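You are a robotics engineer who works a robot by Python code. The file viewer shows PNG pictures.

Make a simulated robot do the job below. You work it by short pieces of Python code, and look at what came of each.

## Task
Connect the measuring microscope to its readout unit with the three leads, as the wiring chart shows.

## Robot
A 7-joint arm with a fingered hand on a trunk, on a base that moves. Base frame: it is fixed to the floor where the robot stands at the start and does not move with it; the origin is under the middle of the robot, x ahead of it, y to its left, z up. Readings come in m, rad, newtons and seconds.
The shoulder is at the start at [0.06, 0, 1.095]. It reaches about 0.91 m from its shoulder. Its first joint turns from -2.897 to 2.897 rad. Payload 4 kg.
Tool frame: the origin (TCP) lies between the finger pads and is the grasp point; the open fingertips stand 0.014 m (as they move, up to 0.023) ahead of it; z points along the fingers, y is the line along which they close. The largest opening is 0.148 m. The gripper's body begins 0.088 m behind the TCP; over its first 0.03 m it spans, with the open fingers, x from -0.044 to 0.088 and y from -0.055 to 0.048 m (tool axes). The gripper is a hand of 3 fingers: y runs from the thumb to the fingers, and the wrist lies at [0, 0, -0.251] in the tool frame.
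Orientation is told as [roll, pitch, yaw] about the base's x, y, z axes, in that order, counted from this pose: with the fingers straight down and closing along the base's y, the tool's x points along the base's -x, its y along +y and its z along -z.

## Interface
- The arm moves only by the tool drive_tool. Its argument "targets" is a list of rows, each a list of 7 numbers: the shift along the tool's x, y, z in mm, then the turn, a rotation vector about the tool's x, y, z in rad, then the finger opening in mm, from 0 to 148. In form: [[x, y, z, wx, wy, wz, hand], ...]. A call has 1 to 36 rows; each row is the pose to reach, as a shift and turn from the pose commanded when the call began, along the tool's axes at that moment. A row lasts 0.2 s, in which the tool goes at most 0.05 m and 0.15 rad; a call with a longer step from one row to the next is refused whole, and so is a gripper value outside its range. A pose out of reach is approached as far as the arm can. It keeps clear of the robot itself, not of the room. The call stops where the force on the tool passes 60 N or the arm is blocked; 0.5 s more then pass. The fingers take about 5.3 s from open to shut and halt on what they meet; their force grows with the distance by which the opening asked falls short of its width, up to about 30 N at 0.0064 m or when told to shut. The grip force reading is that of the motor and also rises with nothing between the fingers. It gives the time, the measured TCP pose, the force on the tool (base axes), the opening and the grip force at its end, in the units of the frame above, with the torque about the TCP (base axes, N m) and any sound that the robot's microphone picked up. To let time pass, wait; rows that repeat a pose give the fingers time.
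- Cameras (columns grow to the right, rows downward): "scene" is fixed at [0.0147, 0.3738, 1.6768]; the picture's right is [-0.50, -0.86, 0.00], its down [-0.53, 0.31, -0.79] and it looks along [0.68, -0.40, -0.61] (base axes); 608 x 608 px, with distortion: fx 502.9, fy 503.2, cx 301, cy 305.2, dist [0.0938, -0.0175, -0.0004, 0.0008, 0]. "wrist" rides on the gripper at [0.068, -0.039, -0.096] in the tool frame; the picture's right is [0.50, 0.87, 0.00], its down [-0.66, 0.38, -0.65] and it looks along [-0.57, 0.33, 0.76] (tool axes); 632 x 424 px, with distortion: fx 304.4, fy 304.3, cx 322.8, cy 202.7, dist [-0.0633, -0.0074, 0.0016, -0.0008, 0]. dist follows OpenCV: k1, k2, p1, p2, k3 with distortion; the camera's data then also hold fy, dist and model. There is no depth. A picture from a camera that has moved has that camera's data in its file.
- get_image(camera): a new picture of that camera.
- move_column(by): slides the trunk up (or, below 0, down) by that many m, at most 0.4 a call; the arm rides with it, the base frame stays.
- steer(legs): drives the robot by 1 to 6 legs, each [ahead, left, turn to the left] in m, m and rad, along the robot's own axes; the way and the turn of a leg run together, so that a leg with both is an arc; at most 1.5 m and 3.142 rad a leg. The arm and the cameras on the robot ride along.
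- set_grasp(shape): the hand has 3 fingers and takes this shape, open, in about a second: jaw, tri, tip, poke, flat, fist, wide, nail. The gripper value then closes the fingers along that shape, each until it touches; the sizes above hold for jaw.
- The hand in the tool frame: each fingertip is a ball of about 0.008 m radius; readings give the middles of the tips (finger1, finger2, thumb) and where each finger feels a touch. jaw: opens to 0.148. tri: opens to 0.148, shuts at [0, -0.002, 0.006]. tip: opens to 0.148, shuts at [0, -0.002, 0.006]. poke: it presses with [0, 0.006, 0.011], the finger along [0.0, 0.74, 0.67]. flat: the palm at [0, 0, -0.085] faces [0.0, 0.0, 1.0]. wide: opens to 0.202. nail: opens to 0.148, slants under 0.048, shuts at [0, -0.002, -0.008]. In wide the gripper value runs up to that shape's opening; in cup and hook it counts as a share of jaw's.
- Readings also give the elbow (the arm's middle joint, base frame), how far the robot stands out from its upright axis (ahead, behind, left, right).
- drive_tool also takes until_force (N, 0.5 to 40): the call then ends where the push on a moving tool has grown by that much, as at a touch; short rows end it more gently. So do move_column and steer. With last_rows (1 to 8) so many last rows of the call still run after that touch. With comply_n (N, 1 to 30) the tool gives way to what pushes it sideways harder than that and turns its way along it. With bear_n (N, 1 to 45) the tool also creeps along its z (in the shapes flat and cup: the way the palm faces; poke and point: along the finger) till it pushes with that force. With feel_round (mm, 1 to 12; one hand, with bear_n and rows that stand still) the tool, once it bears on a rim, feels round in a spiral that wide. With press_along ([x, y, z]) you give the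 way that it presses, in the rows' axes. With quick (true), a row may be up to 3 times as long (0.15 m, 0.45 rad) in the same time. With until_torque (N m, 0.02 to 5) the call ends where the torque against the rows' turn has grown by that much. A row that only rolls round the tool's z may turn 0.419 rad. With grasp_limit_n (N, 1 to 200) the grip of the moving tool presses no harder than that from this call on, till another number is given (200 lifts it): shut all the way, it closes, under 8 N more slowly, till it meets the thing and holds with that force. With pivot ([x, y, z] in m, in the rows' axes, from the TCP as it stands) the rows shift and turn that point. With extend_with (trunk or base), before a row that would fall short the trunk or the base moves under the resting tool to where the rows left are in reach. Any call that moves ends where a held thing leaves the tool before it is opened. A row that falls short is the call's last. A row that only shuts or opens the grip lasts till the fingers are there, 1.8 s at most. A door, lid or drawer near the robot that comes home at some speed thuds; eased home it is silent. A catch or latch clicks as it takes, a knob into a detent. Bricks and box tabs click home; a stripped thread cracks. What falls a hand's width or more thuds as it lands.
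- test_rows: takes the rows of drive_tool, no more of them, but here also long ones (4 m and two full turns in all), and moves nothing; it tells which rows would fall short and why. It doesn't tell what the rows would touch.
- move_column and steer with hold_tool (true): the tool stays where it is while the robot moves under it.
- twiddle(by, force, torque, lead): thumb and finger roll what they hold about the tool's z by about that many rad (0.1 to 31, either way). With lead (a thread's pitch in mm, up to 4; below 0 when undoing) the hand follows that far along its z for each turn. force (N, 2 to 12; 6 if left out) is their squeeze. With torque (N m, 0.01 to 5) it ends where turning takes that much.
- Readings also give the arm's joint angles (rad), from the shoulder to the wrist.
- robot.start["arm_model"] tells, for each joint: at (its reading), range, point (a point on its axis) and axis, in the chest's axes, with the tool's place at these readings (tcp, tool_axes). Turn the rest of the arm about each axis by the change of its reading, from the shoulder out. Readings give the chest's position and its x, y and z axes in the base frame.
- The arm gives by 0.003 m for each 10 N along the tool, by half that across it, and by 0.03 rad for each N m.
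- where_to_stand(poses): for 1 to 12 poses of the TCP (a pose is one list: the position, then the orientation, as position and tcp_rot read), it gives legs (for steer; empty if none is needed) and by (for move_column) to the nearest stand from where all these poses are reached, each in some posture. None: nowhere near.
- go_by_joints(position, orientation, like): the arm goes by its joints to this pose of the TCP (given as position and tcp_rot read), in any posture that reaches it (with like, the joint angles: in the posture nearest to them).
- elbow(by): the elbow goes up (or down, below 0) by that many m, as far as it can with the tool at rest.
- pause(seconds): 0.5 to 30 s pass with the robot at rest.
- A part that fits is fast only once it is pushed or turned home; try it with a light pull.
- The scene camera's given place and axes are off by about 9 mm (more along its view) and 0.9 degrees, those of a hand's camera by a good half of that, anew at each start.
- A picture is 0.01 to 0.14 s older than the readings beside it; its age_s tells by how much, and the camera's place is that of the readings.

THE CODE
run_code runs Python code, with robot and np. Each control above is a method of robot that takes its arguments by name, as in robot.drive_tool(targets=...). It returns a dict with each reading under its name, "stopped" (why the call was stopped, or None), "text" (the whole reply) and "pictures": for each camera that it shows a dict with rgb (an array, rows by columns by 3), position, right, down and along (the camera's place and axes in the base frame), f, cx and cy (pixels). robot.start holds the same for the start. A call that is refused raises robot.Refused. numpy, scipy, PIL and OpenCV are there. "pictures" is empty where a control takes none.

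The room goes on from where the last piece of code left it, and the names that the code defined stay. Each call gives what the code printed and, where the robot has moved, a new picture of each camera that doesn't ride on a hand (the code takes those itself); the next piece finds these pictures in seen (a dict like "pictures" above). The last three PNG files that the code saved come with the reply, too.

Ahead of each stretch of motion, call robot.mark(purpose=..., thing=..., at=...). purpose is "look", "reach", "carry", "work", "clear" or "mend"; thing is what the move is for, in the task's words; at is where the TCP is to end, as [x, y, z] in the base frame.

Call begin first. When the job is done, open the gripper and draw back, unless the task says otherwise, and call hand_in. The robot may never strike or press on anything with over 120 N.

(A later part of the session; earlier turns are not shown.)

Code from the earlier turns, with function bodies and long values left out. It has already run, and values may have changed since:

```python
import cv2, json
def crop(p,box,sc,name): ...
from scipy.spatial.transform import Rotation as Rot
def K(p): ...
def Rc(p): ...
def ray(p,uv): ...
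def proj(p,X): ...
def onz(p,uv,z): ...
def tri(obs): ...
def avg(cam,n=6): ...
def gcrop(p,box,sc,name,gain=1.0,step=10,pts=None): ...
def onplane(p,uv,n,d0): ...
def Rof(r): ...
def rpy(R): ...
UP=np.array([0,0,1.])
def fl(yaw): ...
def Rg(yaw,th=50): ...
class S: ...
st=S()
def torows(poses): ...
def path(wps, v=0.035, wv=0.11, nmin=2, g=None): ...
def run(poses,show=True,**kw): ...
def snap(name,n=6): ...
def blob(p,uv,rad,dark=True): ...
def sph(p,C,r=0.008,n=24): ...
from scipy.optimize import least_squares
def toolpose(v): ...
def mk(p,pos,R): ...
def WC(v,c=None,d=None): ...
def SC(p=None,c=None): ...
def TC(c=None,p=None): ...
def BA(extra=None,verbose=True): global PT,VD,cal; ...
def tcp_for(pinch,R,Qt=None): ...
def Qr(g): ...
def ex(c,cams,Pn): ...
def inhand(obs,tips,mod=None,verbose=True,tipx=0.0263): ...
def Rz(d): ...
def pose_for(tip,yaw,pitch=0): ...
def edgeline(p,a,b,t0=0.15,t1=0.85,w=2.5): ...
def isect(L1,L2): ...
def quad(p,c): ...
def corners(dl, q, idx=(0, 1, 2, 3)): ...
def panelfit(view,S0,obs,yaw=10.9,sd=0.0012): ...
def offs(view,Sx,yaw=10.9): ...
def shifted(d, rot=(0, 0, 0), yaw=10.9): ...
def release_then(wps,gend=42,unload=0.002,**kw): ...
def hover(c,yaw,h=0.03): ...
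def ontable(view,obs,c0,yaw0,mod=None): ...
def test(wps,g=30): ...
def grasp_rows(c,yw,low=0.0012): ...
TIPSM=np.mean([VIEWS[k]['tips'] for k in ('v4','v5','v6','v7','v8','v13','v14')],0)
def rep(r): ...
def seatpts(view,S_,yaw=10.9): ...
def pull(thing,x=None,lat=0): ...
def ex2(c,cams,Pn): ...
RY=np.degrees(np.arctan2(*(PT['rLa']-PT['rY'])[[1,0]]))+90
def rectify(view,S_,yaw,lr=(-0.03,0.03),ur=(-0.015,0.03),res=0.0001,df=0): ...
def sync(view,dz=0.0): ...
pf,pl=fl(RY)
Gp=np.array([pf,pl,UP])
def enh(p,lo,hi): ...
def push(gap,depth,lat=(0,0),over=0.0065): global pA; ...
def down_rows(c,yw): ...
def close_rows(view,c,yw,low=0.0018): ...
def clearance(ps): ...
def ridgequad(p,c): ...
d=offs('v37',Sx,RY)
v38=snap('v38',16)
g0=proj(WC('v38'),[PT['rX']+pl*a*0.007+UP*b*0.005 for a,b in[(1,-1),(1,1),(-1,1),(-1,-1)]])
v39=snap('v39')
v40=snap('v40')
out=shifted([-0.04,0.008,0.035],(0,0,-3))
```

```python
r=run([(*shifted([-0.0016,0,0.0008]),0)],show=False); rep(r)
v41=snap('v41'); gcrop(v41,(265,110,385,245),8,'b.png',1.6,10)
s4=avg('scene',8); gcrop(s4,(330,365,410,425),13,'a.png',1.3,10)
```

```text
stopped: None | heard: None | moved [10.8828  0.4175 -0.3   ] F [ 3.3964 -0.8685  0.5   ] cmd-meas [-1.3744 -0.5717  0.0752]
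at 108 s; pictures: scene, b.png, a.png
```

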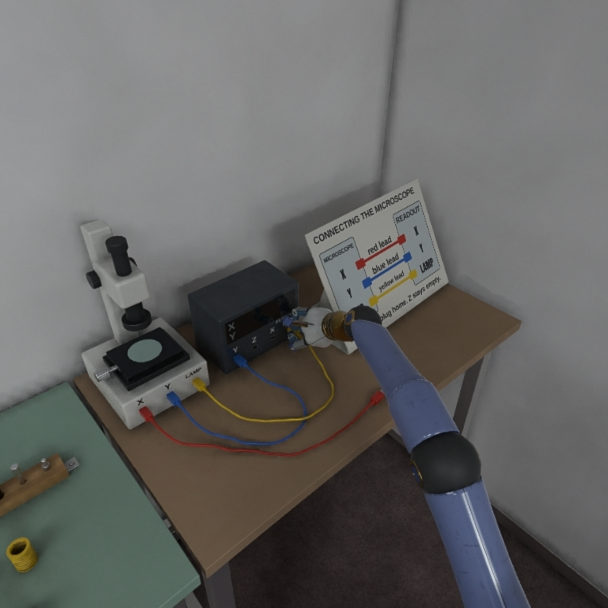

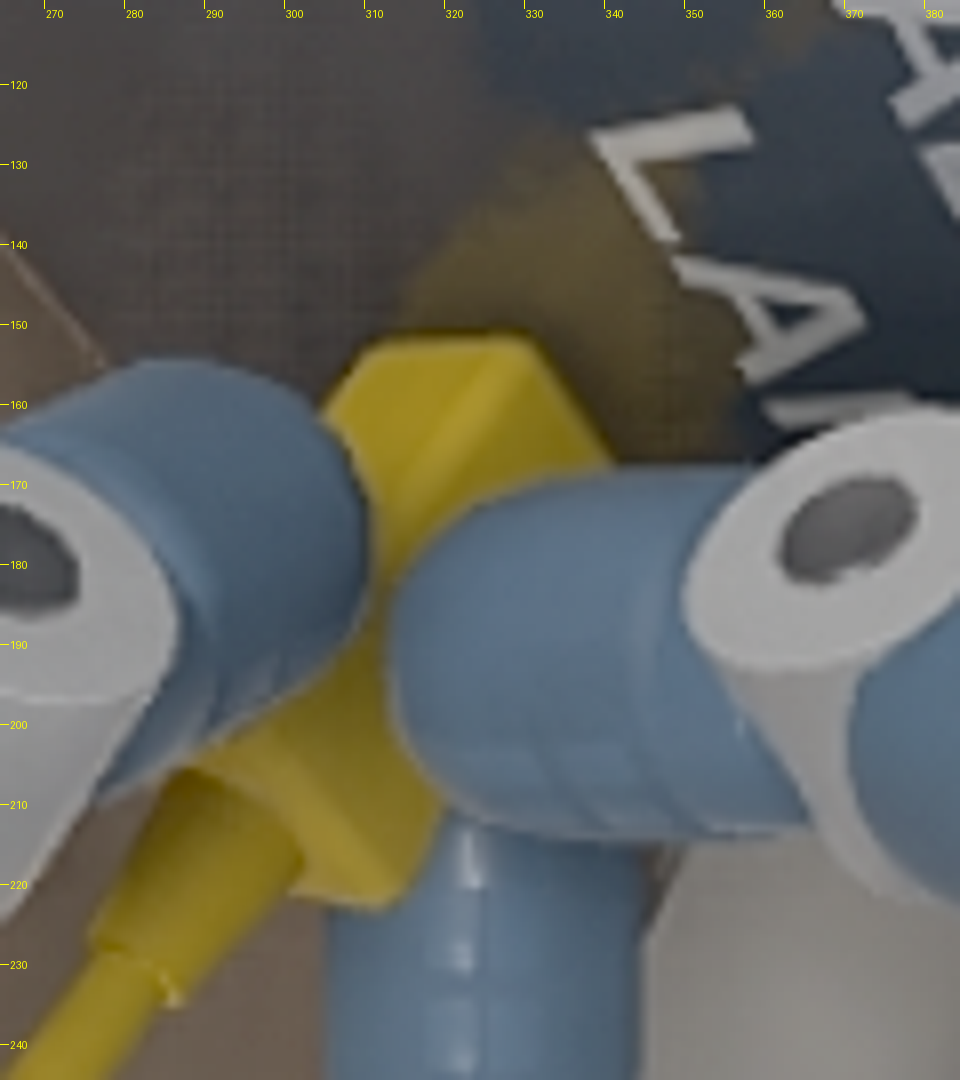

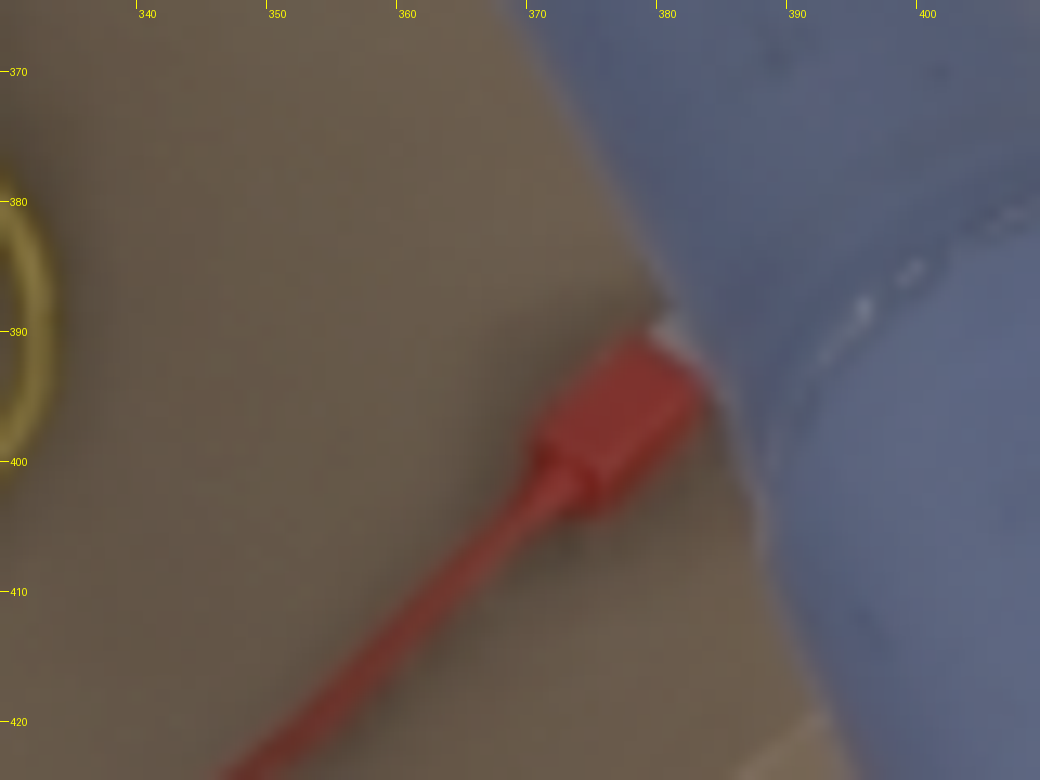

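```python
sc=SC()
q=np.array([onz(sc,uv,0.8723) for uv in [(370.7,397),(378.7,390),(383.7,393.7),(375.7,401)]]); dd=q[1]+q[2]-q[0]-q[3]; yw=np.degrees(np.arctan2(dd[1],dd[0])); cr=q.mean(0)+[0,-0.0015,0]; print(cr,yw)
out=shifted([-0.04,0.008,0.035],(0,0,-3))
robot.mark(purpose='clear',thing='yellow plug in readout socket LAMP',at=list(out[0]))
r=run(release_then([out],gend=36,v=0.02),show=False); print(r['stopped'],r.get('heard'))
v42=snap('v42'); gcrop(v42,(220,20,400,200),5,'a.png',1.6,10,np.vstack([seatpts('v42',PT['rLa'],RY),proj(WC('v42'),[PT['rX']])]))
hp=hover(cr,yw,0.03)
ps=path([(np.array([0.67,-0.08,0.945]),Rg(-30,52)),hp],v=0.035,wv=0.115,g=36)
print((clearance(ps)*1000).round()); t=robot.test_rows(targets=torows(ps))['text']; print(t)
if t.startswith('every') and clearance(ps).min()>0.02:
    robot.mark(purpose='reach',thing='red lead, readout-end plug',at=list(hover(cr,yw,0)[0]))
    r=run(ps)
    v43=snap('v43'); gcrop(v43,(0,0,632,424),2,'b.png',1.2,50); gcrop(v43,(260,90,360,200),9,'c.png',1.2,10)
```

```text
[ 0.5774 -0.1276  0.8723] -73.6657199766524
None None
[ 36.  44.  50.  60.  61.  61.  66.  74.  83.  94. 104. 115. 126. 135. 141. 143.]
every row is in reach
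fingertips at the last pose, as now bent (base frame): [[0.575, -0.12, 0.929], [0.547, -0.103, 0.899], [0.59, -0.09, 0.899]]
t: 113.3
position: [0.5693, -0.1, 0.9129]
tcp_rot: [0.539, 0.73, 2.59]
ft_force: [-0.1, -0.9, 0.7]
torque: [-0.01, 0.0, -0.01]
grip_width: 0.0367
grip_force: 0.1
shape: jaw
fingertips: [[0.0217, 0.0132, 0.0061], [-0.0226, 0.0126, 0.0059], [-0.0004, -0.0265, 0.0064]]
joint angles: [-1.066, 0.819, -1.536, 1.517, 0.093, 1.042, 2.091]
elbow: [0.2108, 0.1955, 1.0442]
joints allow a turn about the tool's z of: [1.571, -5.76]
trunk travel left (down, up): [-0.25, 0.34]
robot x, y, heading: [-0.0017, 0.0031, 0.004]
stands out: [0.645, 0.285, 0.319, 0.261]
chest position: [0.0002, -0.0001, 0.8169]
chest axes: [[1.0, 0.0, -0.0001], [0.0, 1.0, -0.0001], [0.0001, 0.0001, 1.0]]
meas-cmd [-0.0138 -0.1352  0.3708] [-0.0035 -0.0033  0.0012]
at 113 s; pictures: scene, a.png, b.png, c.png
```

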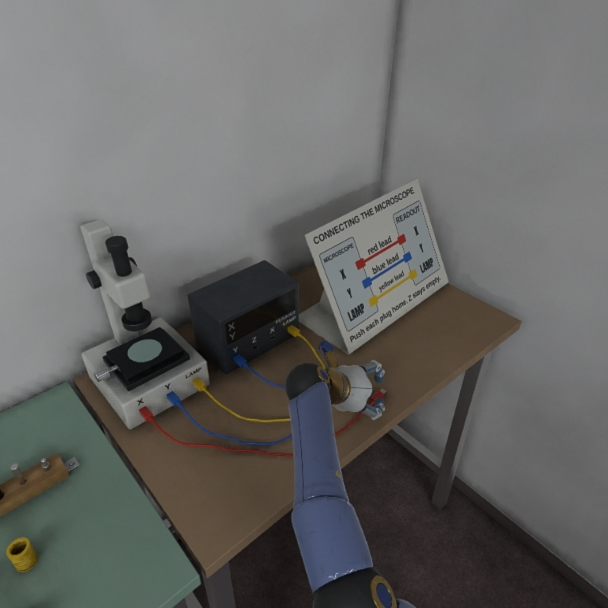

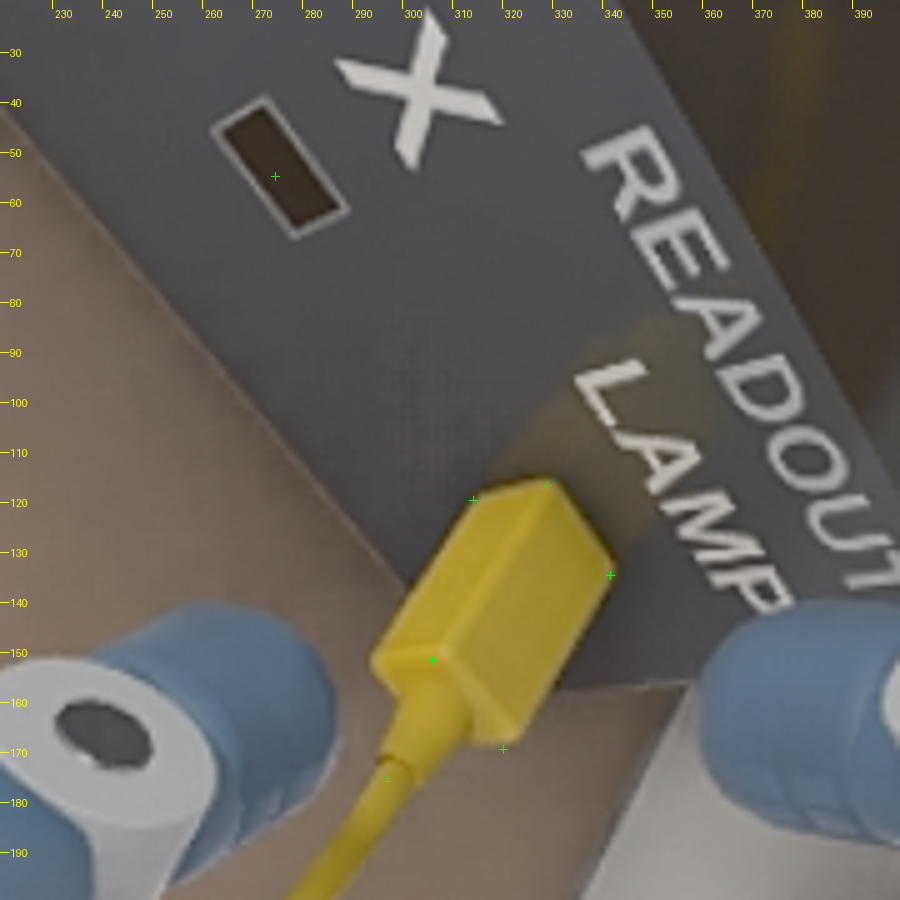

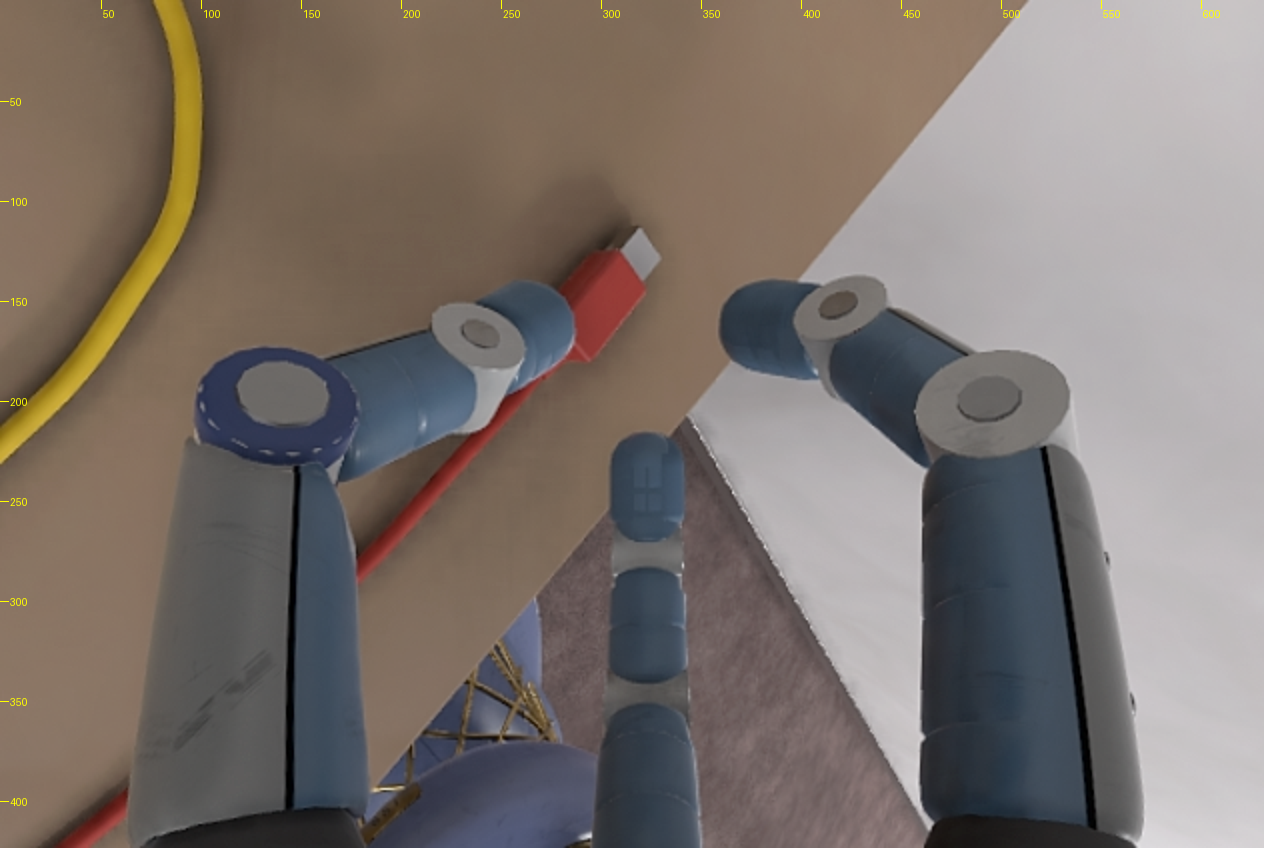

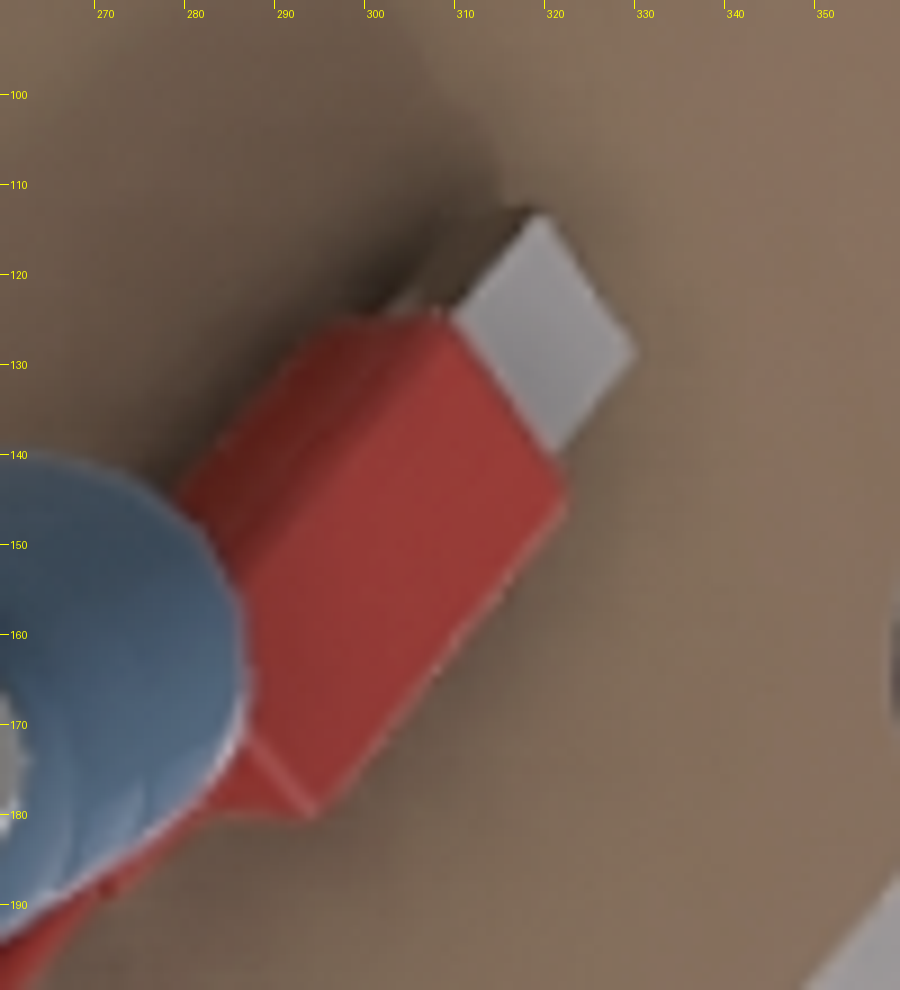

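```python
c,yw=ontable('v43',{'t1':(319.6,112.6),'t2':(330.4,128.5),'b1':(309.7,124.5),'b2':(323.3,144.7),'b3':(295,181),'b4':(295,125.3)},cr,yw)
r=run(down_rows(c,yw))
v44=snap('v44'); gcrop(v44,(260,125,360,235),10,'a.png',1.4,10)
```

```text
plug [  0.5772  -0.1261   0.8659 -72.1306] cost 1.2414603555110657 [ 0.2  0.3  0.2  0.2 -0.  -0.3 -0.3 -1.2 -0.3  0.7  0.3  0.4 -0.1]
t: 114.8
position: [0.5741, -0.1215, 0.8836]
tcp_rot: [0.541, 0.727, 2.613]
ft_force: [-0.3, -1.2, 0.4]
torque: [0.02, 0.0, -0.01]
grip_width: 0.0312
grip_force: 0.1
shape: jaw
fingertips: [[0.0203, 0.0121, 0.0065], [-0.0212, 0.0118, 0.0065], [0.0001, -0.0236, 0.0062]]
joint angles: [-1.028, 0.829, -1.497, 1.592, 0.108, 0.923, 2.073]
elbow: [0.2187, 0.1967, 1.041]
joints allow a turn about the tool's z of: [1.571, -5.76]
trunk travel left (down, up): [-0.25, 0.34]
robot x, y, heading: [-0.0017, 0.0031, 0.004]
stands out: [0.65, 0.285, 0.319, 0.261]
chest position: [0.0001, -0.0001, 0.8169]
chest axes: [[1.0, 0.0, 0.0], [0.0, 1.0, -0.0001], [0.0, 0.0001, 1.0]]
meas-cmd [-1.8092  0.6398  0.5708] [-0.0032 -0.     -0.0039]
at 115 s; pictures: scene, a.png
```

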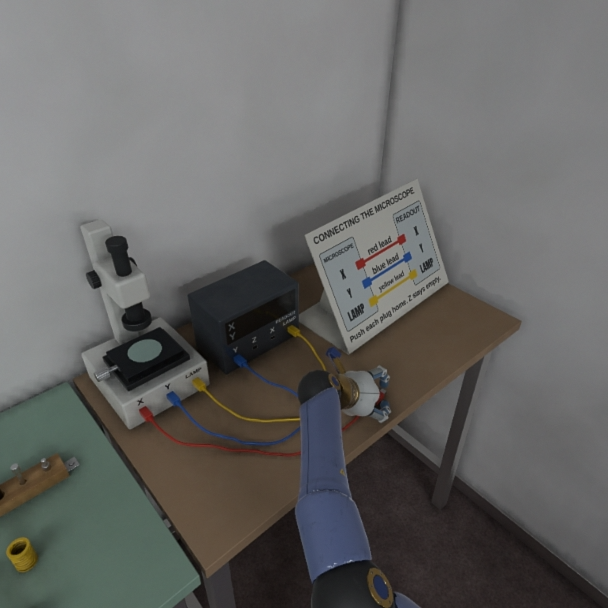

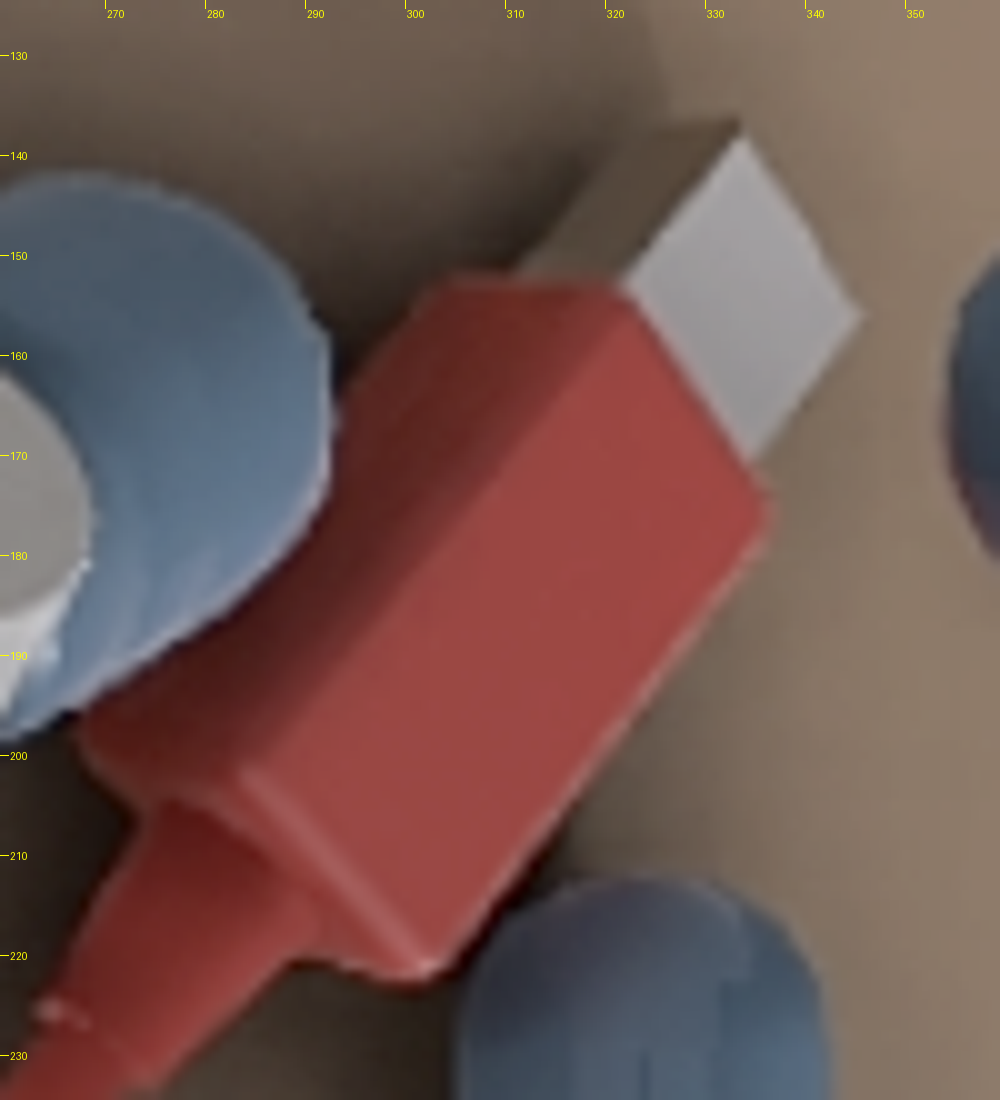

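```python
c,yw=ontable('v44',{'t1':(333.8,137.6),'t2':(346,156),'b1':(321.7,152.8),'b2':(337,176),'b3':(302.5,222.8),'b4':(303.3,152),'b0':(283.7,200.7)},c,yw)
r=run(close_rows('v44',c,yw),grasp_limit_n=22)
v45=snap('v45'); gcrop(v45,(265,125,365,245),9,'a.png',1.4,10)
```

```text
plug [  0.5759  -0.1263   0.8665 -72.2664] cost 1.463638741028448 [-0.4  0.2 -0.8  0.3  0.2 -0.1 -0.1 -0.6 -0.3  0.   0.3  0.4  0.7 -0.2  0.9]
corr f,l,u [ 0.0141  0.676  -1.2255]
t: 116.1
position: [0.5762, -0.1209, 0.8798]
tcp_rot: [0.543, 0.729, 2.614]
ft_force: [-0.5, 0.2, 3.9]
torque: [-0.05, 0.01, -0.04]
grip_width: 0.0223
grip_force: 22.1
shape: jaw
fingertips: [[0.003, 0.0017, -0.0021], [-0.0117, 0.0094, 0.0037], [0.0001, -0.0144, 0.0024]]
touch: [[-0.0018, 0.0021, 0.0066], [-0.0088, 0.0053, 0.0035], [-0.0019, -0.0096, 0.0038]]
joint angles: [-1.03, 0.838, -1.492, 1.595, 0.112, 0.918, 2.082]
elbow: [0.2238, 0.1951, 1.0388]
joints allow a turn about the tool's z of: [1.571, -5.76]
trunk travel left (down, up): [-0.25, 0.34]
robot x, y, heading: [-0.0017, 0.0031, 0.004]
stands out: [0.65, 0.285, 0.319, 0.261]
chest position: [-0.0001, -0.0, 0.817]
chest axes: [[1.0, 0.0, 0.0002], [0.0, 1.0, -0.0002], [-0.0002, 0.0002, 1.0]]
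meas-cmd [ 0.0864 -0.3292  1.52  ] [-0.0055 -0.001  -0.0042]
at 116 s; pictures: scene, a.png
```

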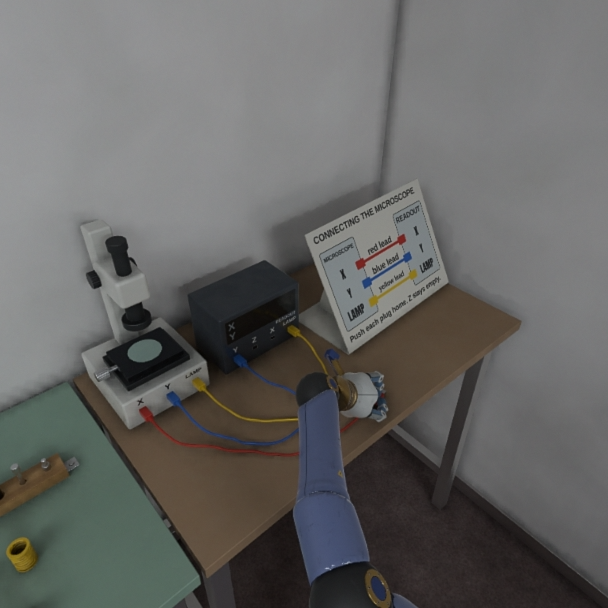

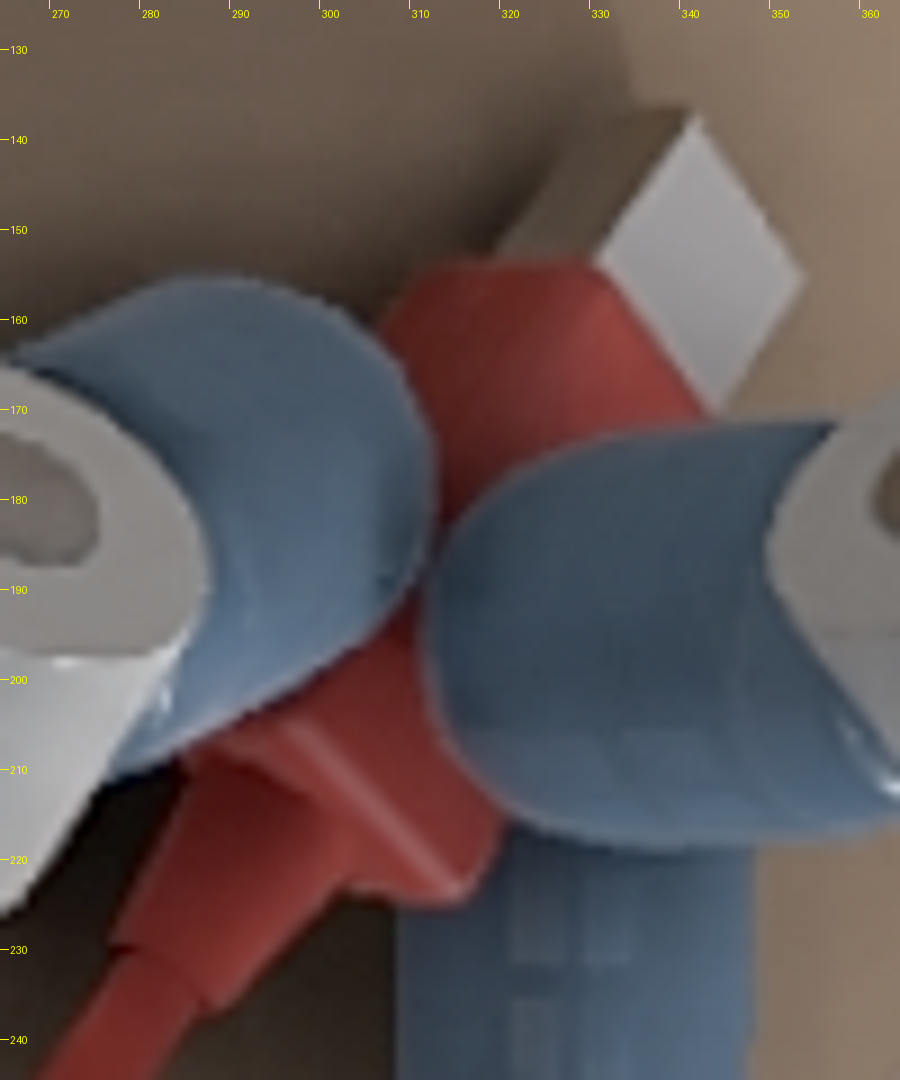

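```python
tipT,RpT=inhand({'t1':(338,138.5),'t2':(350.2,156.8),'b1':(328.3,153.5),'b4':(309,154.7),'b3':(313.5,225),'sr':(280.8,233.5)},TIPSM)
end=pose_for(PT['rX']-0.010*pf,RY)
wps=[(st.p+np.array([0.004,0.004,0.03]),st.R),pose_for([0.66,-0.095,0.94],-45),pose_for([0.735,-0.04,0.925],-12),pose_for(PT['rX']-0.04*pf+0.007*UP,6),end]
ps=path(wps,v=0.02,wv=0.1); t=robot.test_rows(targets=torows(ps))['text']; print(len(ps),clearance(ps).min(),t)
if t.startswith('every'):
    robot.mark(purpose='carry',thing='red lead plug to readout socket X',at=list(end[0]))
    r=run(ps)
    v46=snap('v46',16); gcrop(v46,(0,0,632,424),2,'a.png',1.2,50); gcrop(enh(v46,10,90),(295,108,370,178),14,'b.png',1.0,5,proj(WC('v46'),PT['rX'])); gcrop(enh(v46,0,160),(265,190,335,245),14,'c.png',1.2,5)
```

```text
centre [  4.5079  -0.5244 -12.9726] tip [ 30.6941  -0.3892 -15.4122] roll,pitch(down),yaw [-0.846   5.3225  0.2959] sd [0.822  0.5501 0.4155] cost 1.8923108290781478 pinch in plug [-6.9427  0.5344  5.1835]
21 0.06542666854625376 every row is in reach
fingertips at the last pose, as now bent (base frame): [[0.79, -0.014, 0.914], [0.792, -0.028, 0.903], [0.785, -0.003, 0.903]]
t: 120.8
position: [0.7885, -0.0147, 0.9099]
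tcp_rot: [0.61, 0.802, -2.173]
ft_force: [0.5, 0.3, -0.7]
torque: [-0.01, 0.0, -0.01]
grip_width: 0.022
grip_force: 22.0
shape: jaw
fingertips: [[0.002, 0.0011, -0.0005], [-0.0118, 0.0068, 0.003], [-0.0004, -0.0154, 0.0036]]
touch: [[-0.0011, 0.0009, 0.0074], [-0.0099, 0.003, 0.0031], [-0.001, -0.0107, 0.0031]]
joint angles: [0.035, 0.552, -0.117, 1.225, 0.665, 0.511, 0.321]
elbow: [0.2667, -0.0106, 1.0843]
joints allow a turn about the tool's z of: [2.967, -4.363]
trunk travel left (down, up): [-0.25, 0.34]
robot x, y, heading: [-0.0017, 0.0031, 0.004]
stands out: [0.807, 0.285, 0.319, 0.261]
chest position: [0.0002, -0.0001, 0.8169]
chest axes: [[1.0, 0.0, -0.0002], [0.0, 1.0, -0.0001], [0.0002, 0.0001, 1.0]]
meas-cmd [-0.6135 -1.0262  0.2363] [-0.001   0.0009 -0.0009]
at 121 s; pictures: scene, a.png, b.png, c.png
```

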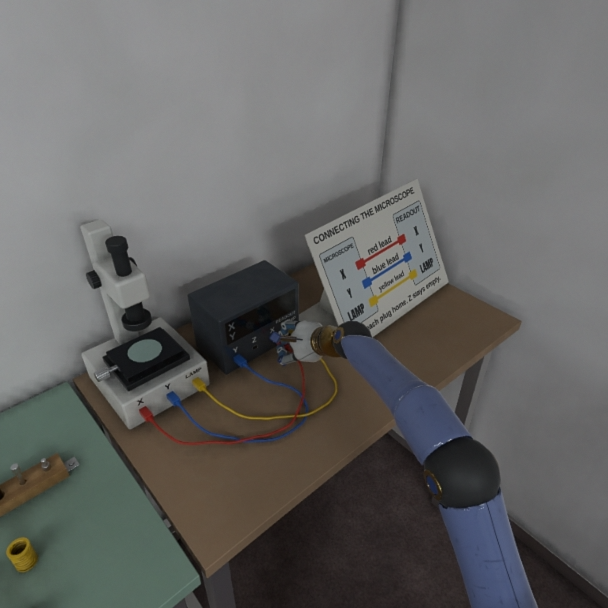

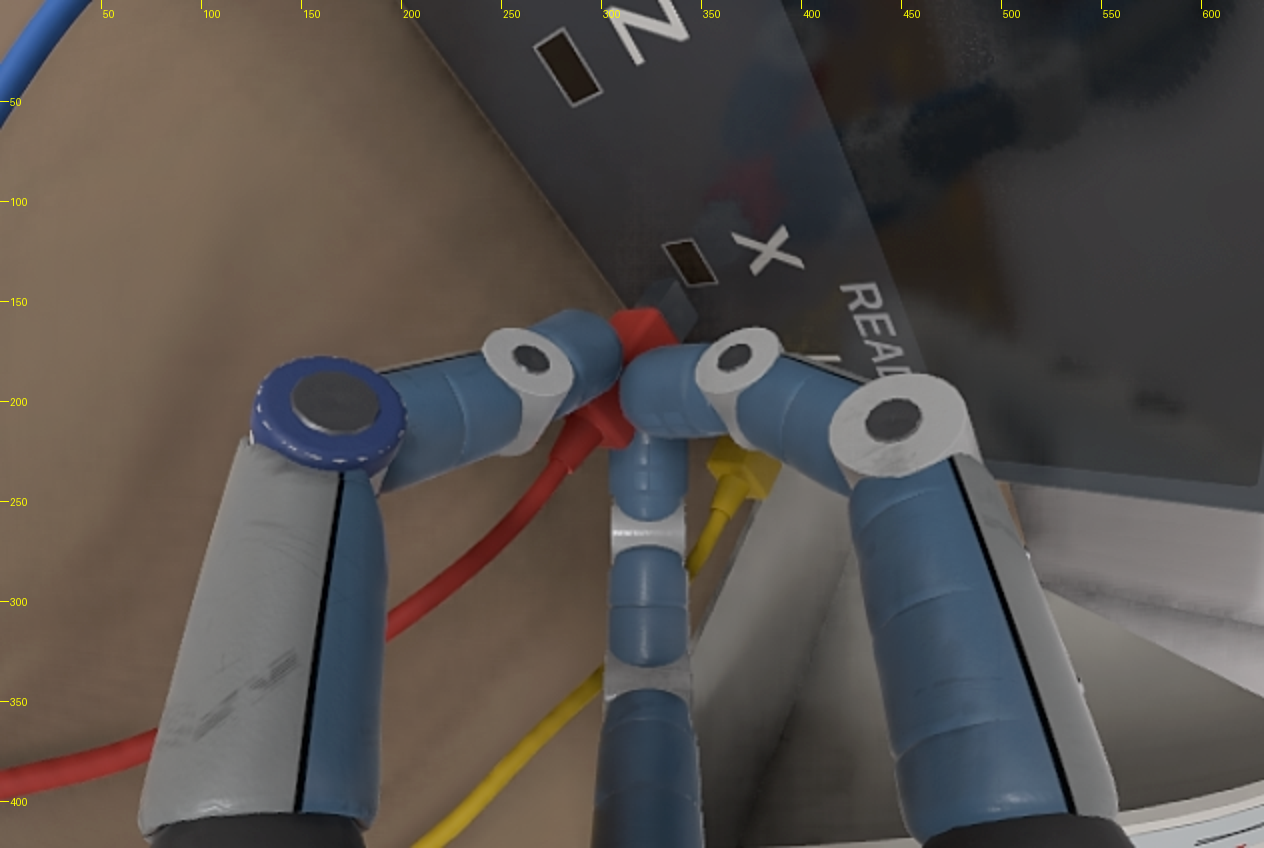

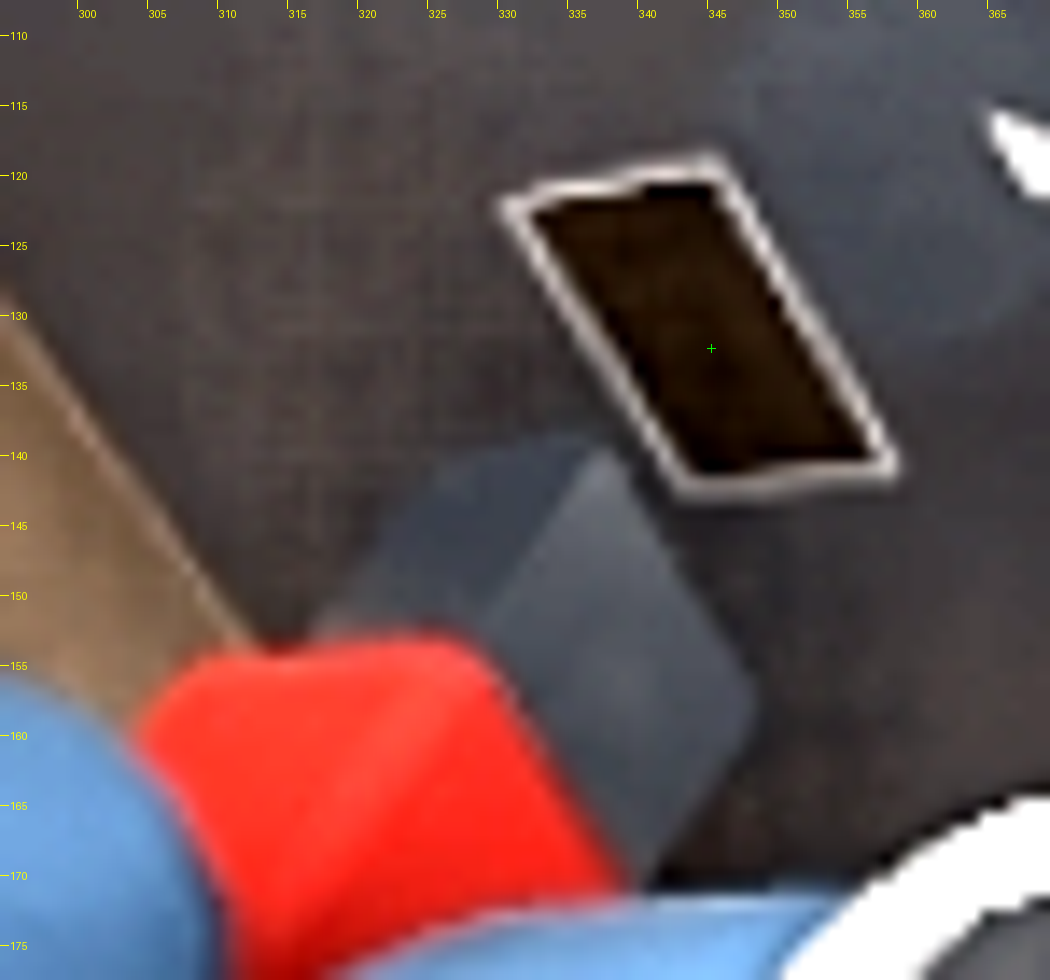

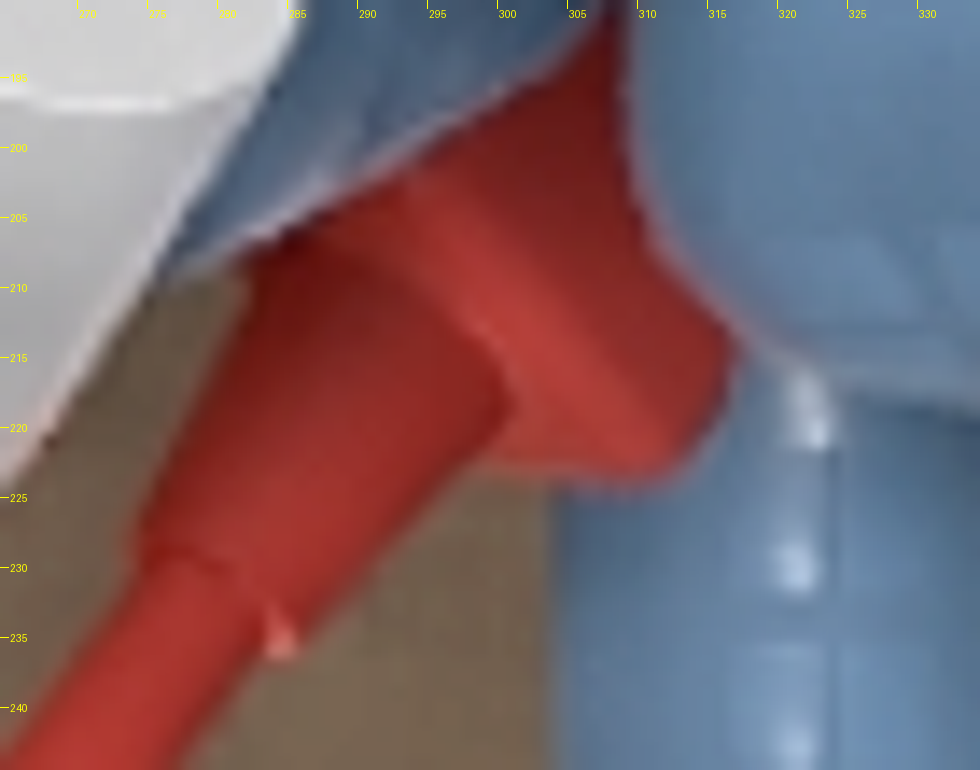

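```python
zq,zc=ridgequad(v46,[(267,23.5),(281,14.5),(301,46),(286.5,53)]); xq,xc=ridgequad(v46,[(331,122),(345.5,119.3),(358.3,141),(343.3,142.5)]); print(zc,xc)
tipT,RpT=inhand({'t1':(337.4,138.7),'t2':(349,157.5),'b1':(327.7,153),'b4':(308.3,154.3),'b3':(312.5,224),'sr':(279.3,232.5)},(TIPSM*2+v45['tips']+v46['tips'])/4)
offs('v46',PT['rX'],RY)
Sx=panelfit('v46',PT['rX'],[((0,0),xc),((0.052,0),zc)],RY,sd=0.0008); d=offs('v46',Sx,RY)
e=Rot.from_matrix(Gp@WC('v46')['R']@RpT).as_euler('xyz',degrees=True)
if abs(e).max()<4 and abs(d[1:]).max()<0.005:
    robot.mark(purpose='work',thing='push red plug into readout socket X',at=list(st.p+0.022*pf))
    r=run(path([shifted([d[0]-0.003,d[1]-0.0002,d[2]-0.0003],-e*0.8)],v=0.004),show=False)
    v47=snap('v47',16); gcrop(enh(v47,10,90),(295,108,370,178),14,'b.png',1.0,5,proj(WC('v47'),PT['rX'])); offs('v47',PT['rX'],RY)
    g0=proj(WC('v47'),[PT['rZ']+pl*a*0.007+UP*b*0.005 for a,b in[(1,-1),(1,1),(-1,1),(-1,-1)]])
    gcrop(v47,(230,20,310,90),10,'a.png',1.5,10,g0)
```

```text
[283.5547  34.2429] [344.6431 131.3849]
centre [  4.5331  -0.2013 -13.4212] tip [ 30.6764  -0.6395 -16.2544] roll,pitch(down),yaw [-0.3865  6.1842 -0.9604] sd [0.8163 0.5412 0.4066] cost 1.3234930272159529 pinch in plug [-7.115   0.0672  5.4539]
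socket - tip (f,l,u) mm [10.1589  1.7038  0.3011]  plug rpy [ 0.4962  0.9102 -1.2809]
socket shift f,l,u [-0.2089  0.8651  0.1154] cost 0.808243529792902
socket - tip (f,l,u) mm [9.95   2.5689 0.4165]  plug rpy [ 0.4962  0.9102 -1.2809]
socket - tip (f,l,u) mm [ 2.3899 -0.3255  1.9682]  plug rpy [ 0.2669 -0.0244 -0.2525]
at 122 s; pictures: scene, b.png, a.png
```

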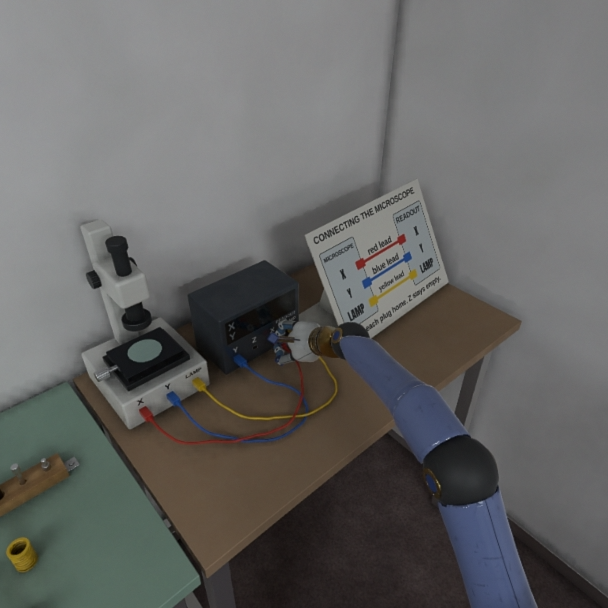

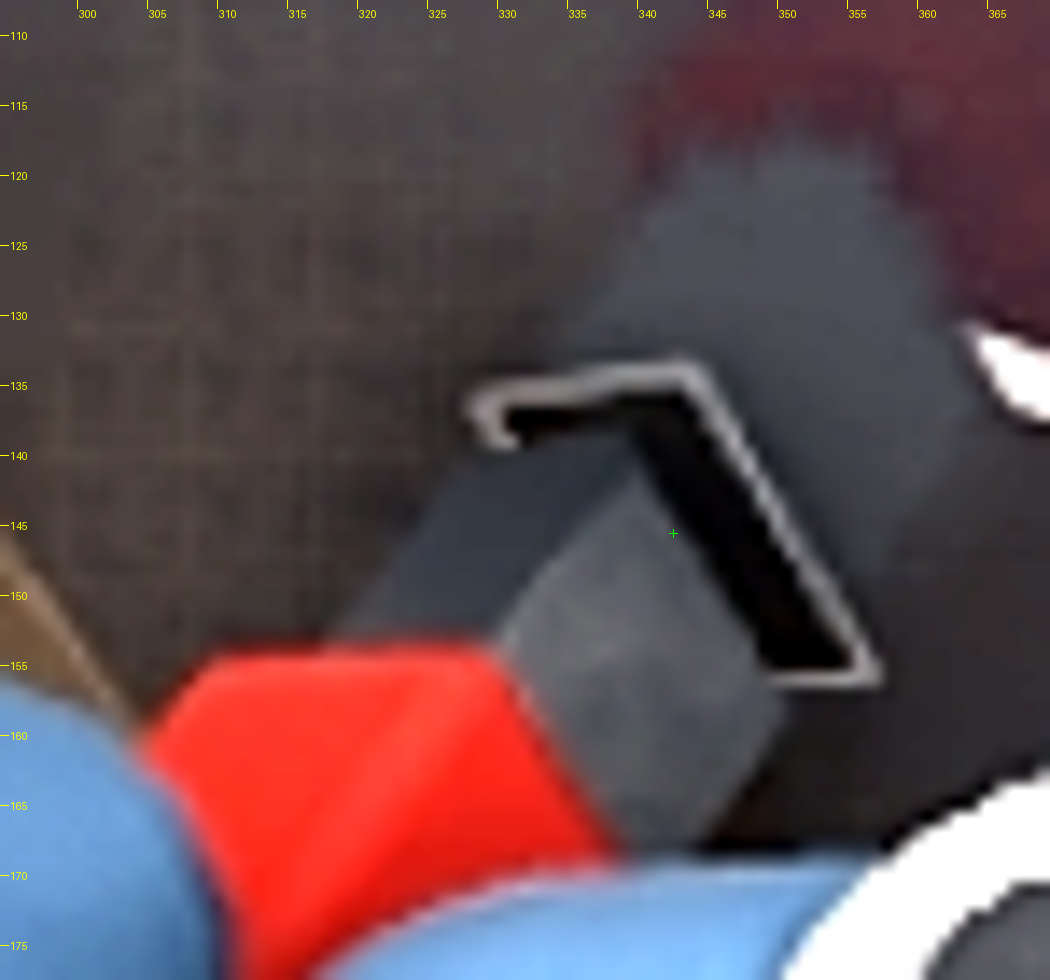

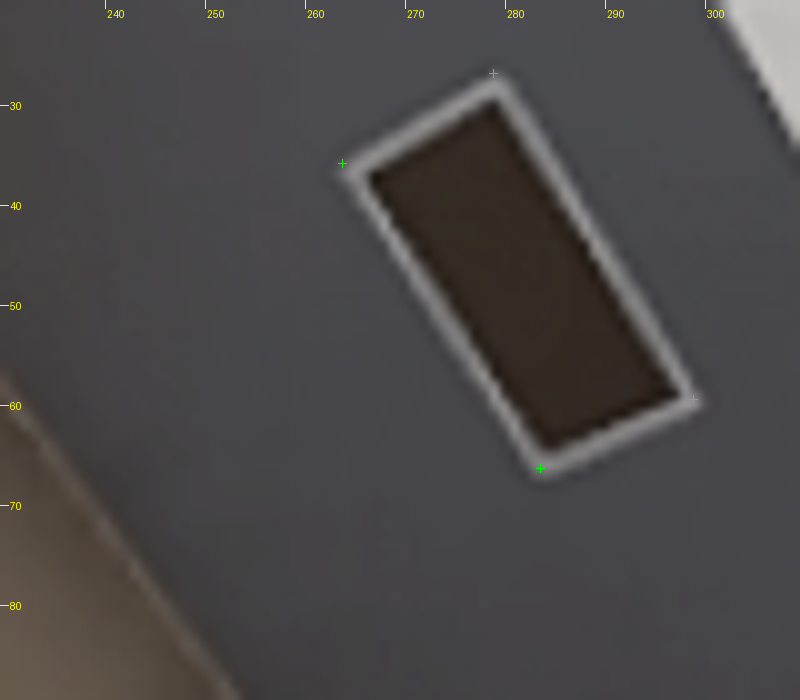

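```python
def track(a,b,uv,w=9):
    A=a['rgb'].astype(np.float32);B=b['rgb'].astype(np.float32)
    T=cv2.getRectSubPix(A,(2*w+1,2*w+1),tuple(map(float,uv)))
    s=least_squares(lambda x:(cv2.getRectSubPix(B,(2*w+1,2*w+1),(uv[0]+x[0]-5,uv[1]+x[1]-5))-T).ravel().astype(float),[5.,5.],diff_step=0.03); return np.array(uv)+s.x-5
sr=track(v46,v47,(279.3,232.5)); b3=track(v46,v47,(312.5,224),5); print(sr,b3,st.r['ft_force'])
zq,zc=ridgequad(v47,g0)
tipT,RpT=inhand({'t1':(339.3,138.8),'t2':(351,157.8),'b1':(329.5,153.5),'b4':(310,154.3),'b3':b3,'sr':sr},(TIPSM*2+v47['tips']+v46['tips'])/4)
Sx=panelfit('v47',PT['rX'],[((0,0),np.array([342.6,146.3])),((0.052,0),zc)],RY,sd=0.0008); d=offs('v47',Sx,RY)
```

```text
[279.1651 232.8066] [312.6259 224.5474] [-0.4, -0.6, 0.1]
centre [  4.329   -0.0378 -12.4054] tip [ 30.5239  -0.5749 -14.6923] roll,pitch(down),yaw [-0.0667  4.9886 -1.1747] sd [0.8152 0.5461 0.4082] cost 2.155328830262994 pinch in plug [-6.7748  0.305   4.409 ]
socket shift f,l,u [-0.1887 -0.1877  0.0626] cost 0.2222030797006893
socket - tip (f,l,u) mm [ 2.5227 -0.5592  0.494 ]  plug rpy [ 0.6101 -1.2175 -0.4797]
at 122 s; pictures: none, as the robot has not moved
```

```python
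r=push(d[0],0.012,(d[1],d[2]))
v48=snap('v48'); gcrop(v48,(265,110,385,245),8,'b.png',1.6,10)
```

```text
stopped: None | heard: None | moved [5.9972 0.9661 2.3   ] F [-3.0423  0.5954  0.9   ] cmd-meas [ 0.9569 -0.8674 -0.2361]
stopped: None | heard: snap | moved [15.811  -0.9546  4.2   ] F [-11.6166   1.5603   0.6   ] cmd-meas [ 4.643   1.0124 -2.1361]
at 125 s; pictures: scene, b.png
```

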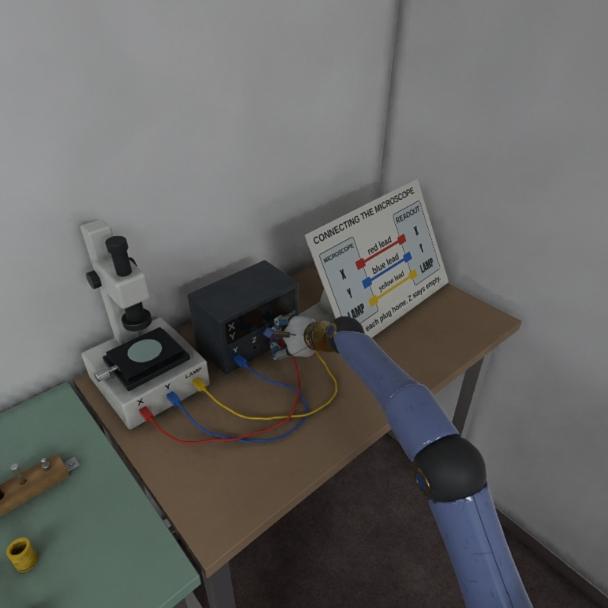

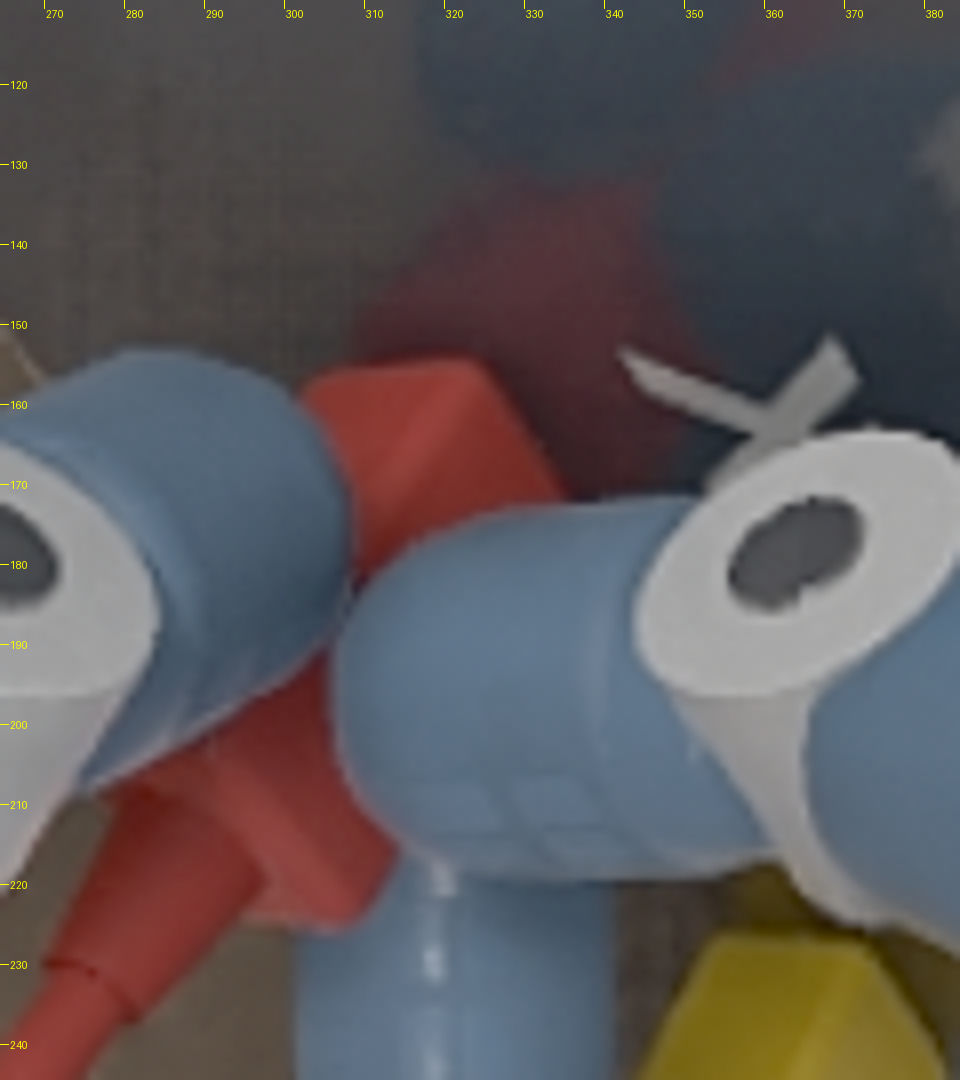

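```python
r=pull('red plug in readout socket X',0.0083)
v49=snap('v49'); gcrop(v49,(265,110,385,245),8,'b.png',1.6,10)
```

```text
stopped: None | heard: None | moved [15.2798 -0.545   2.1   ] F [ 4.9261 -0.8622 -1.3   ] cmd-meas [-3.1257  0.6279 -0.0361]
at 126 s; pictures: scene, b.png
```

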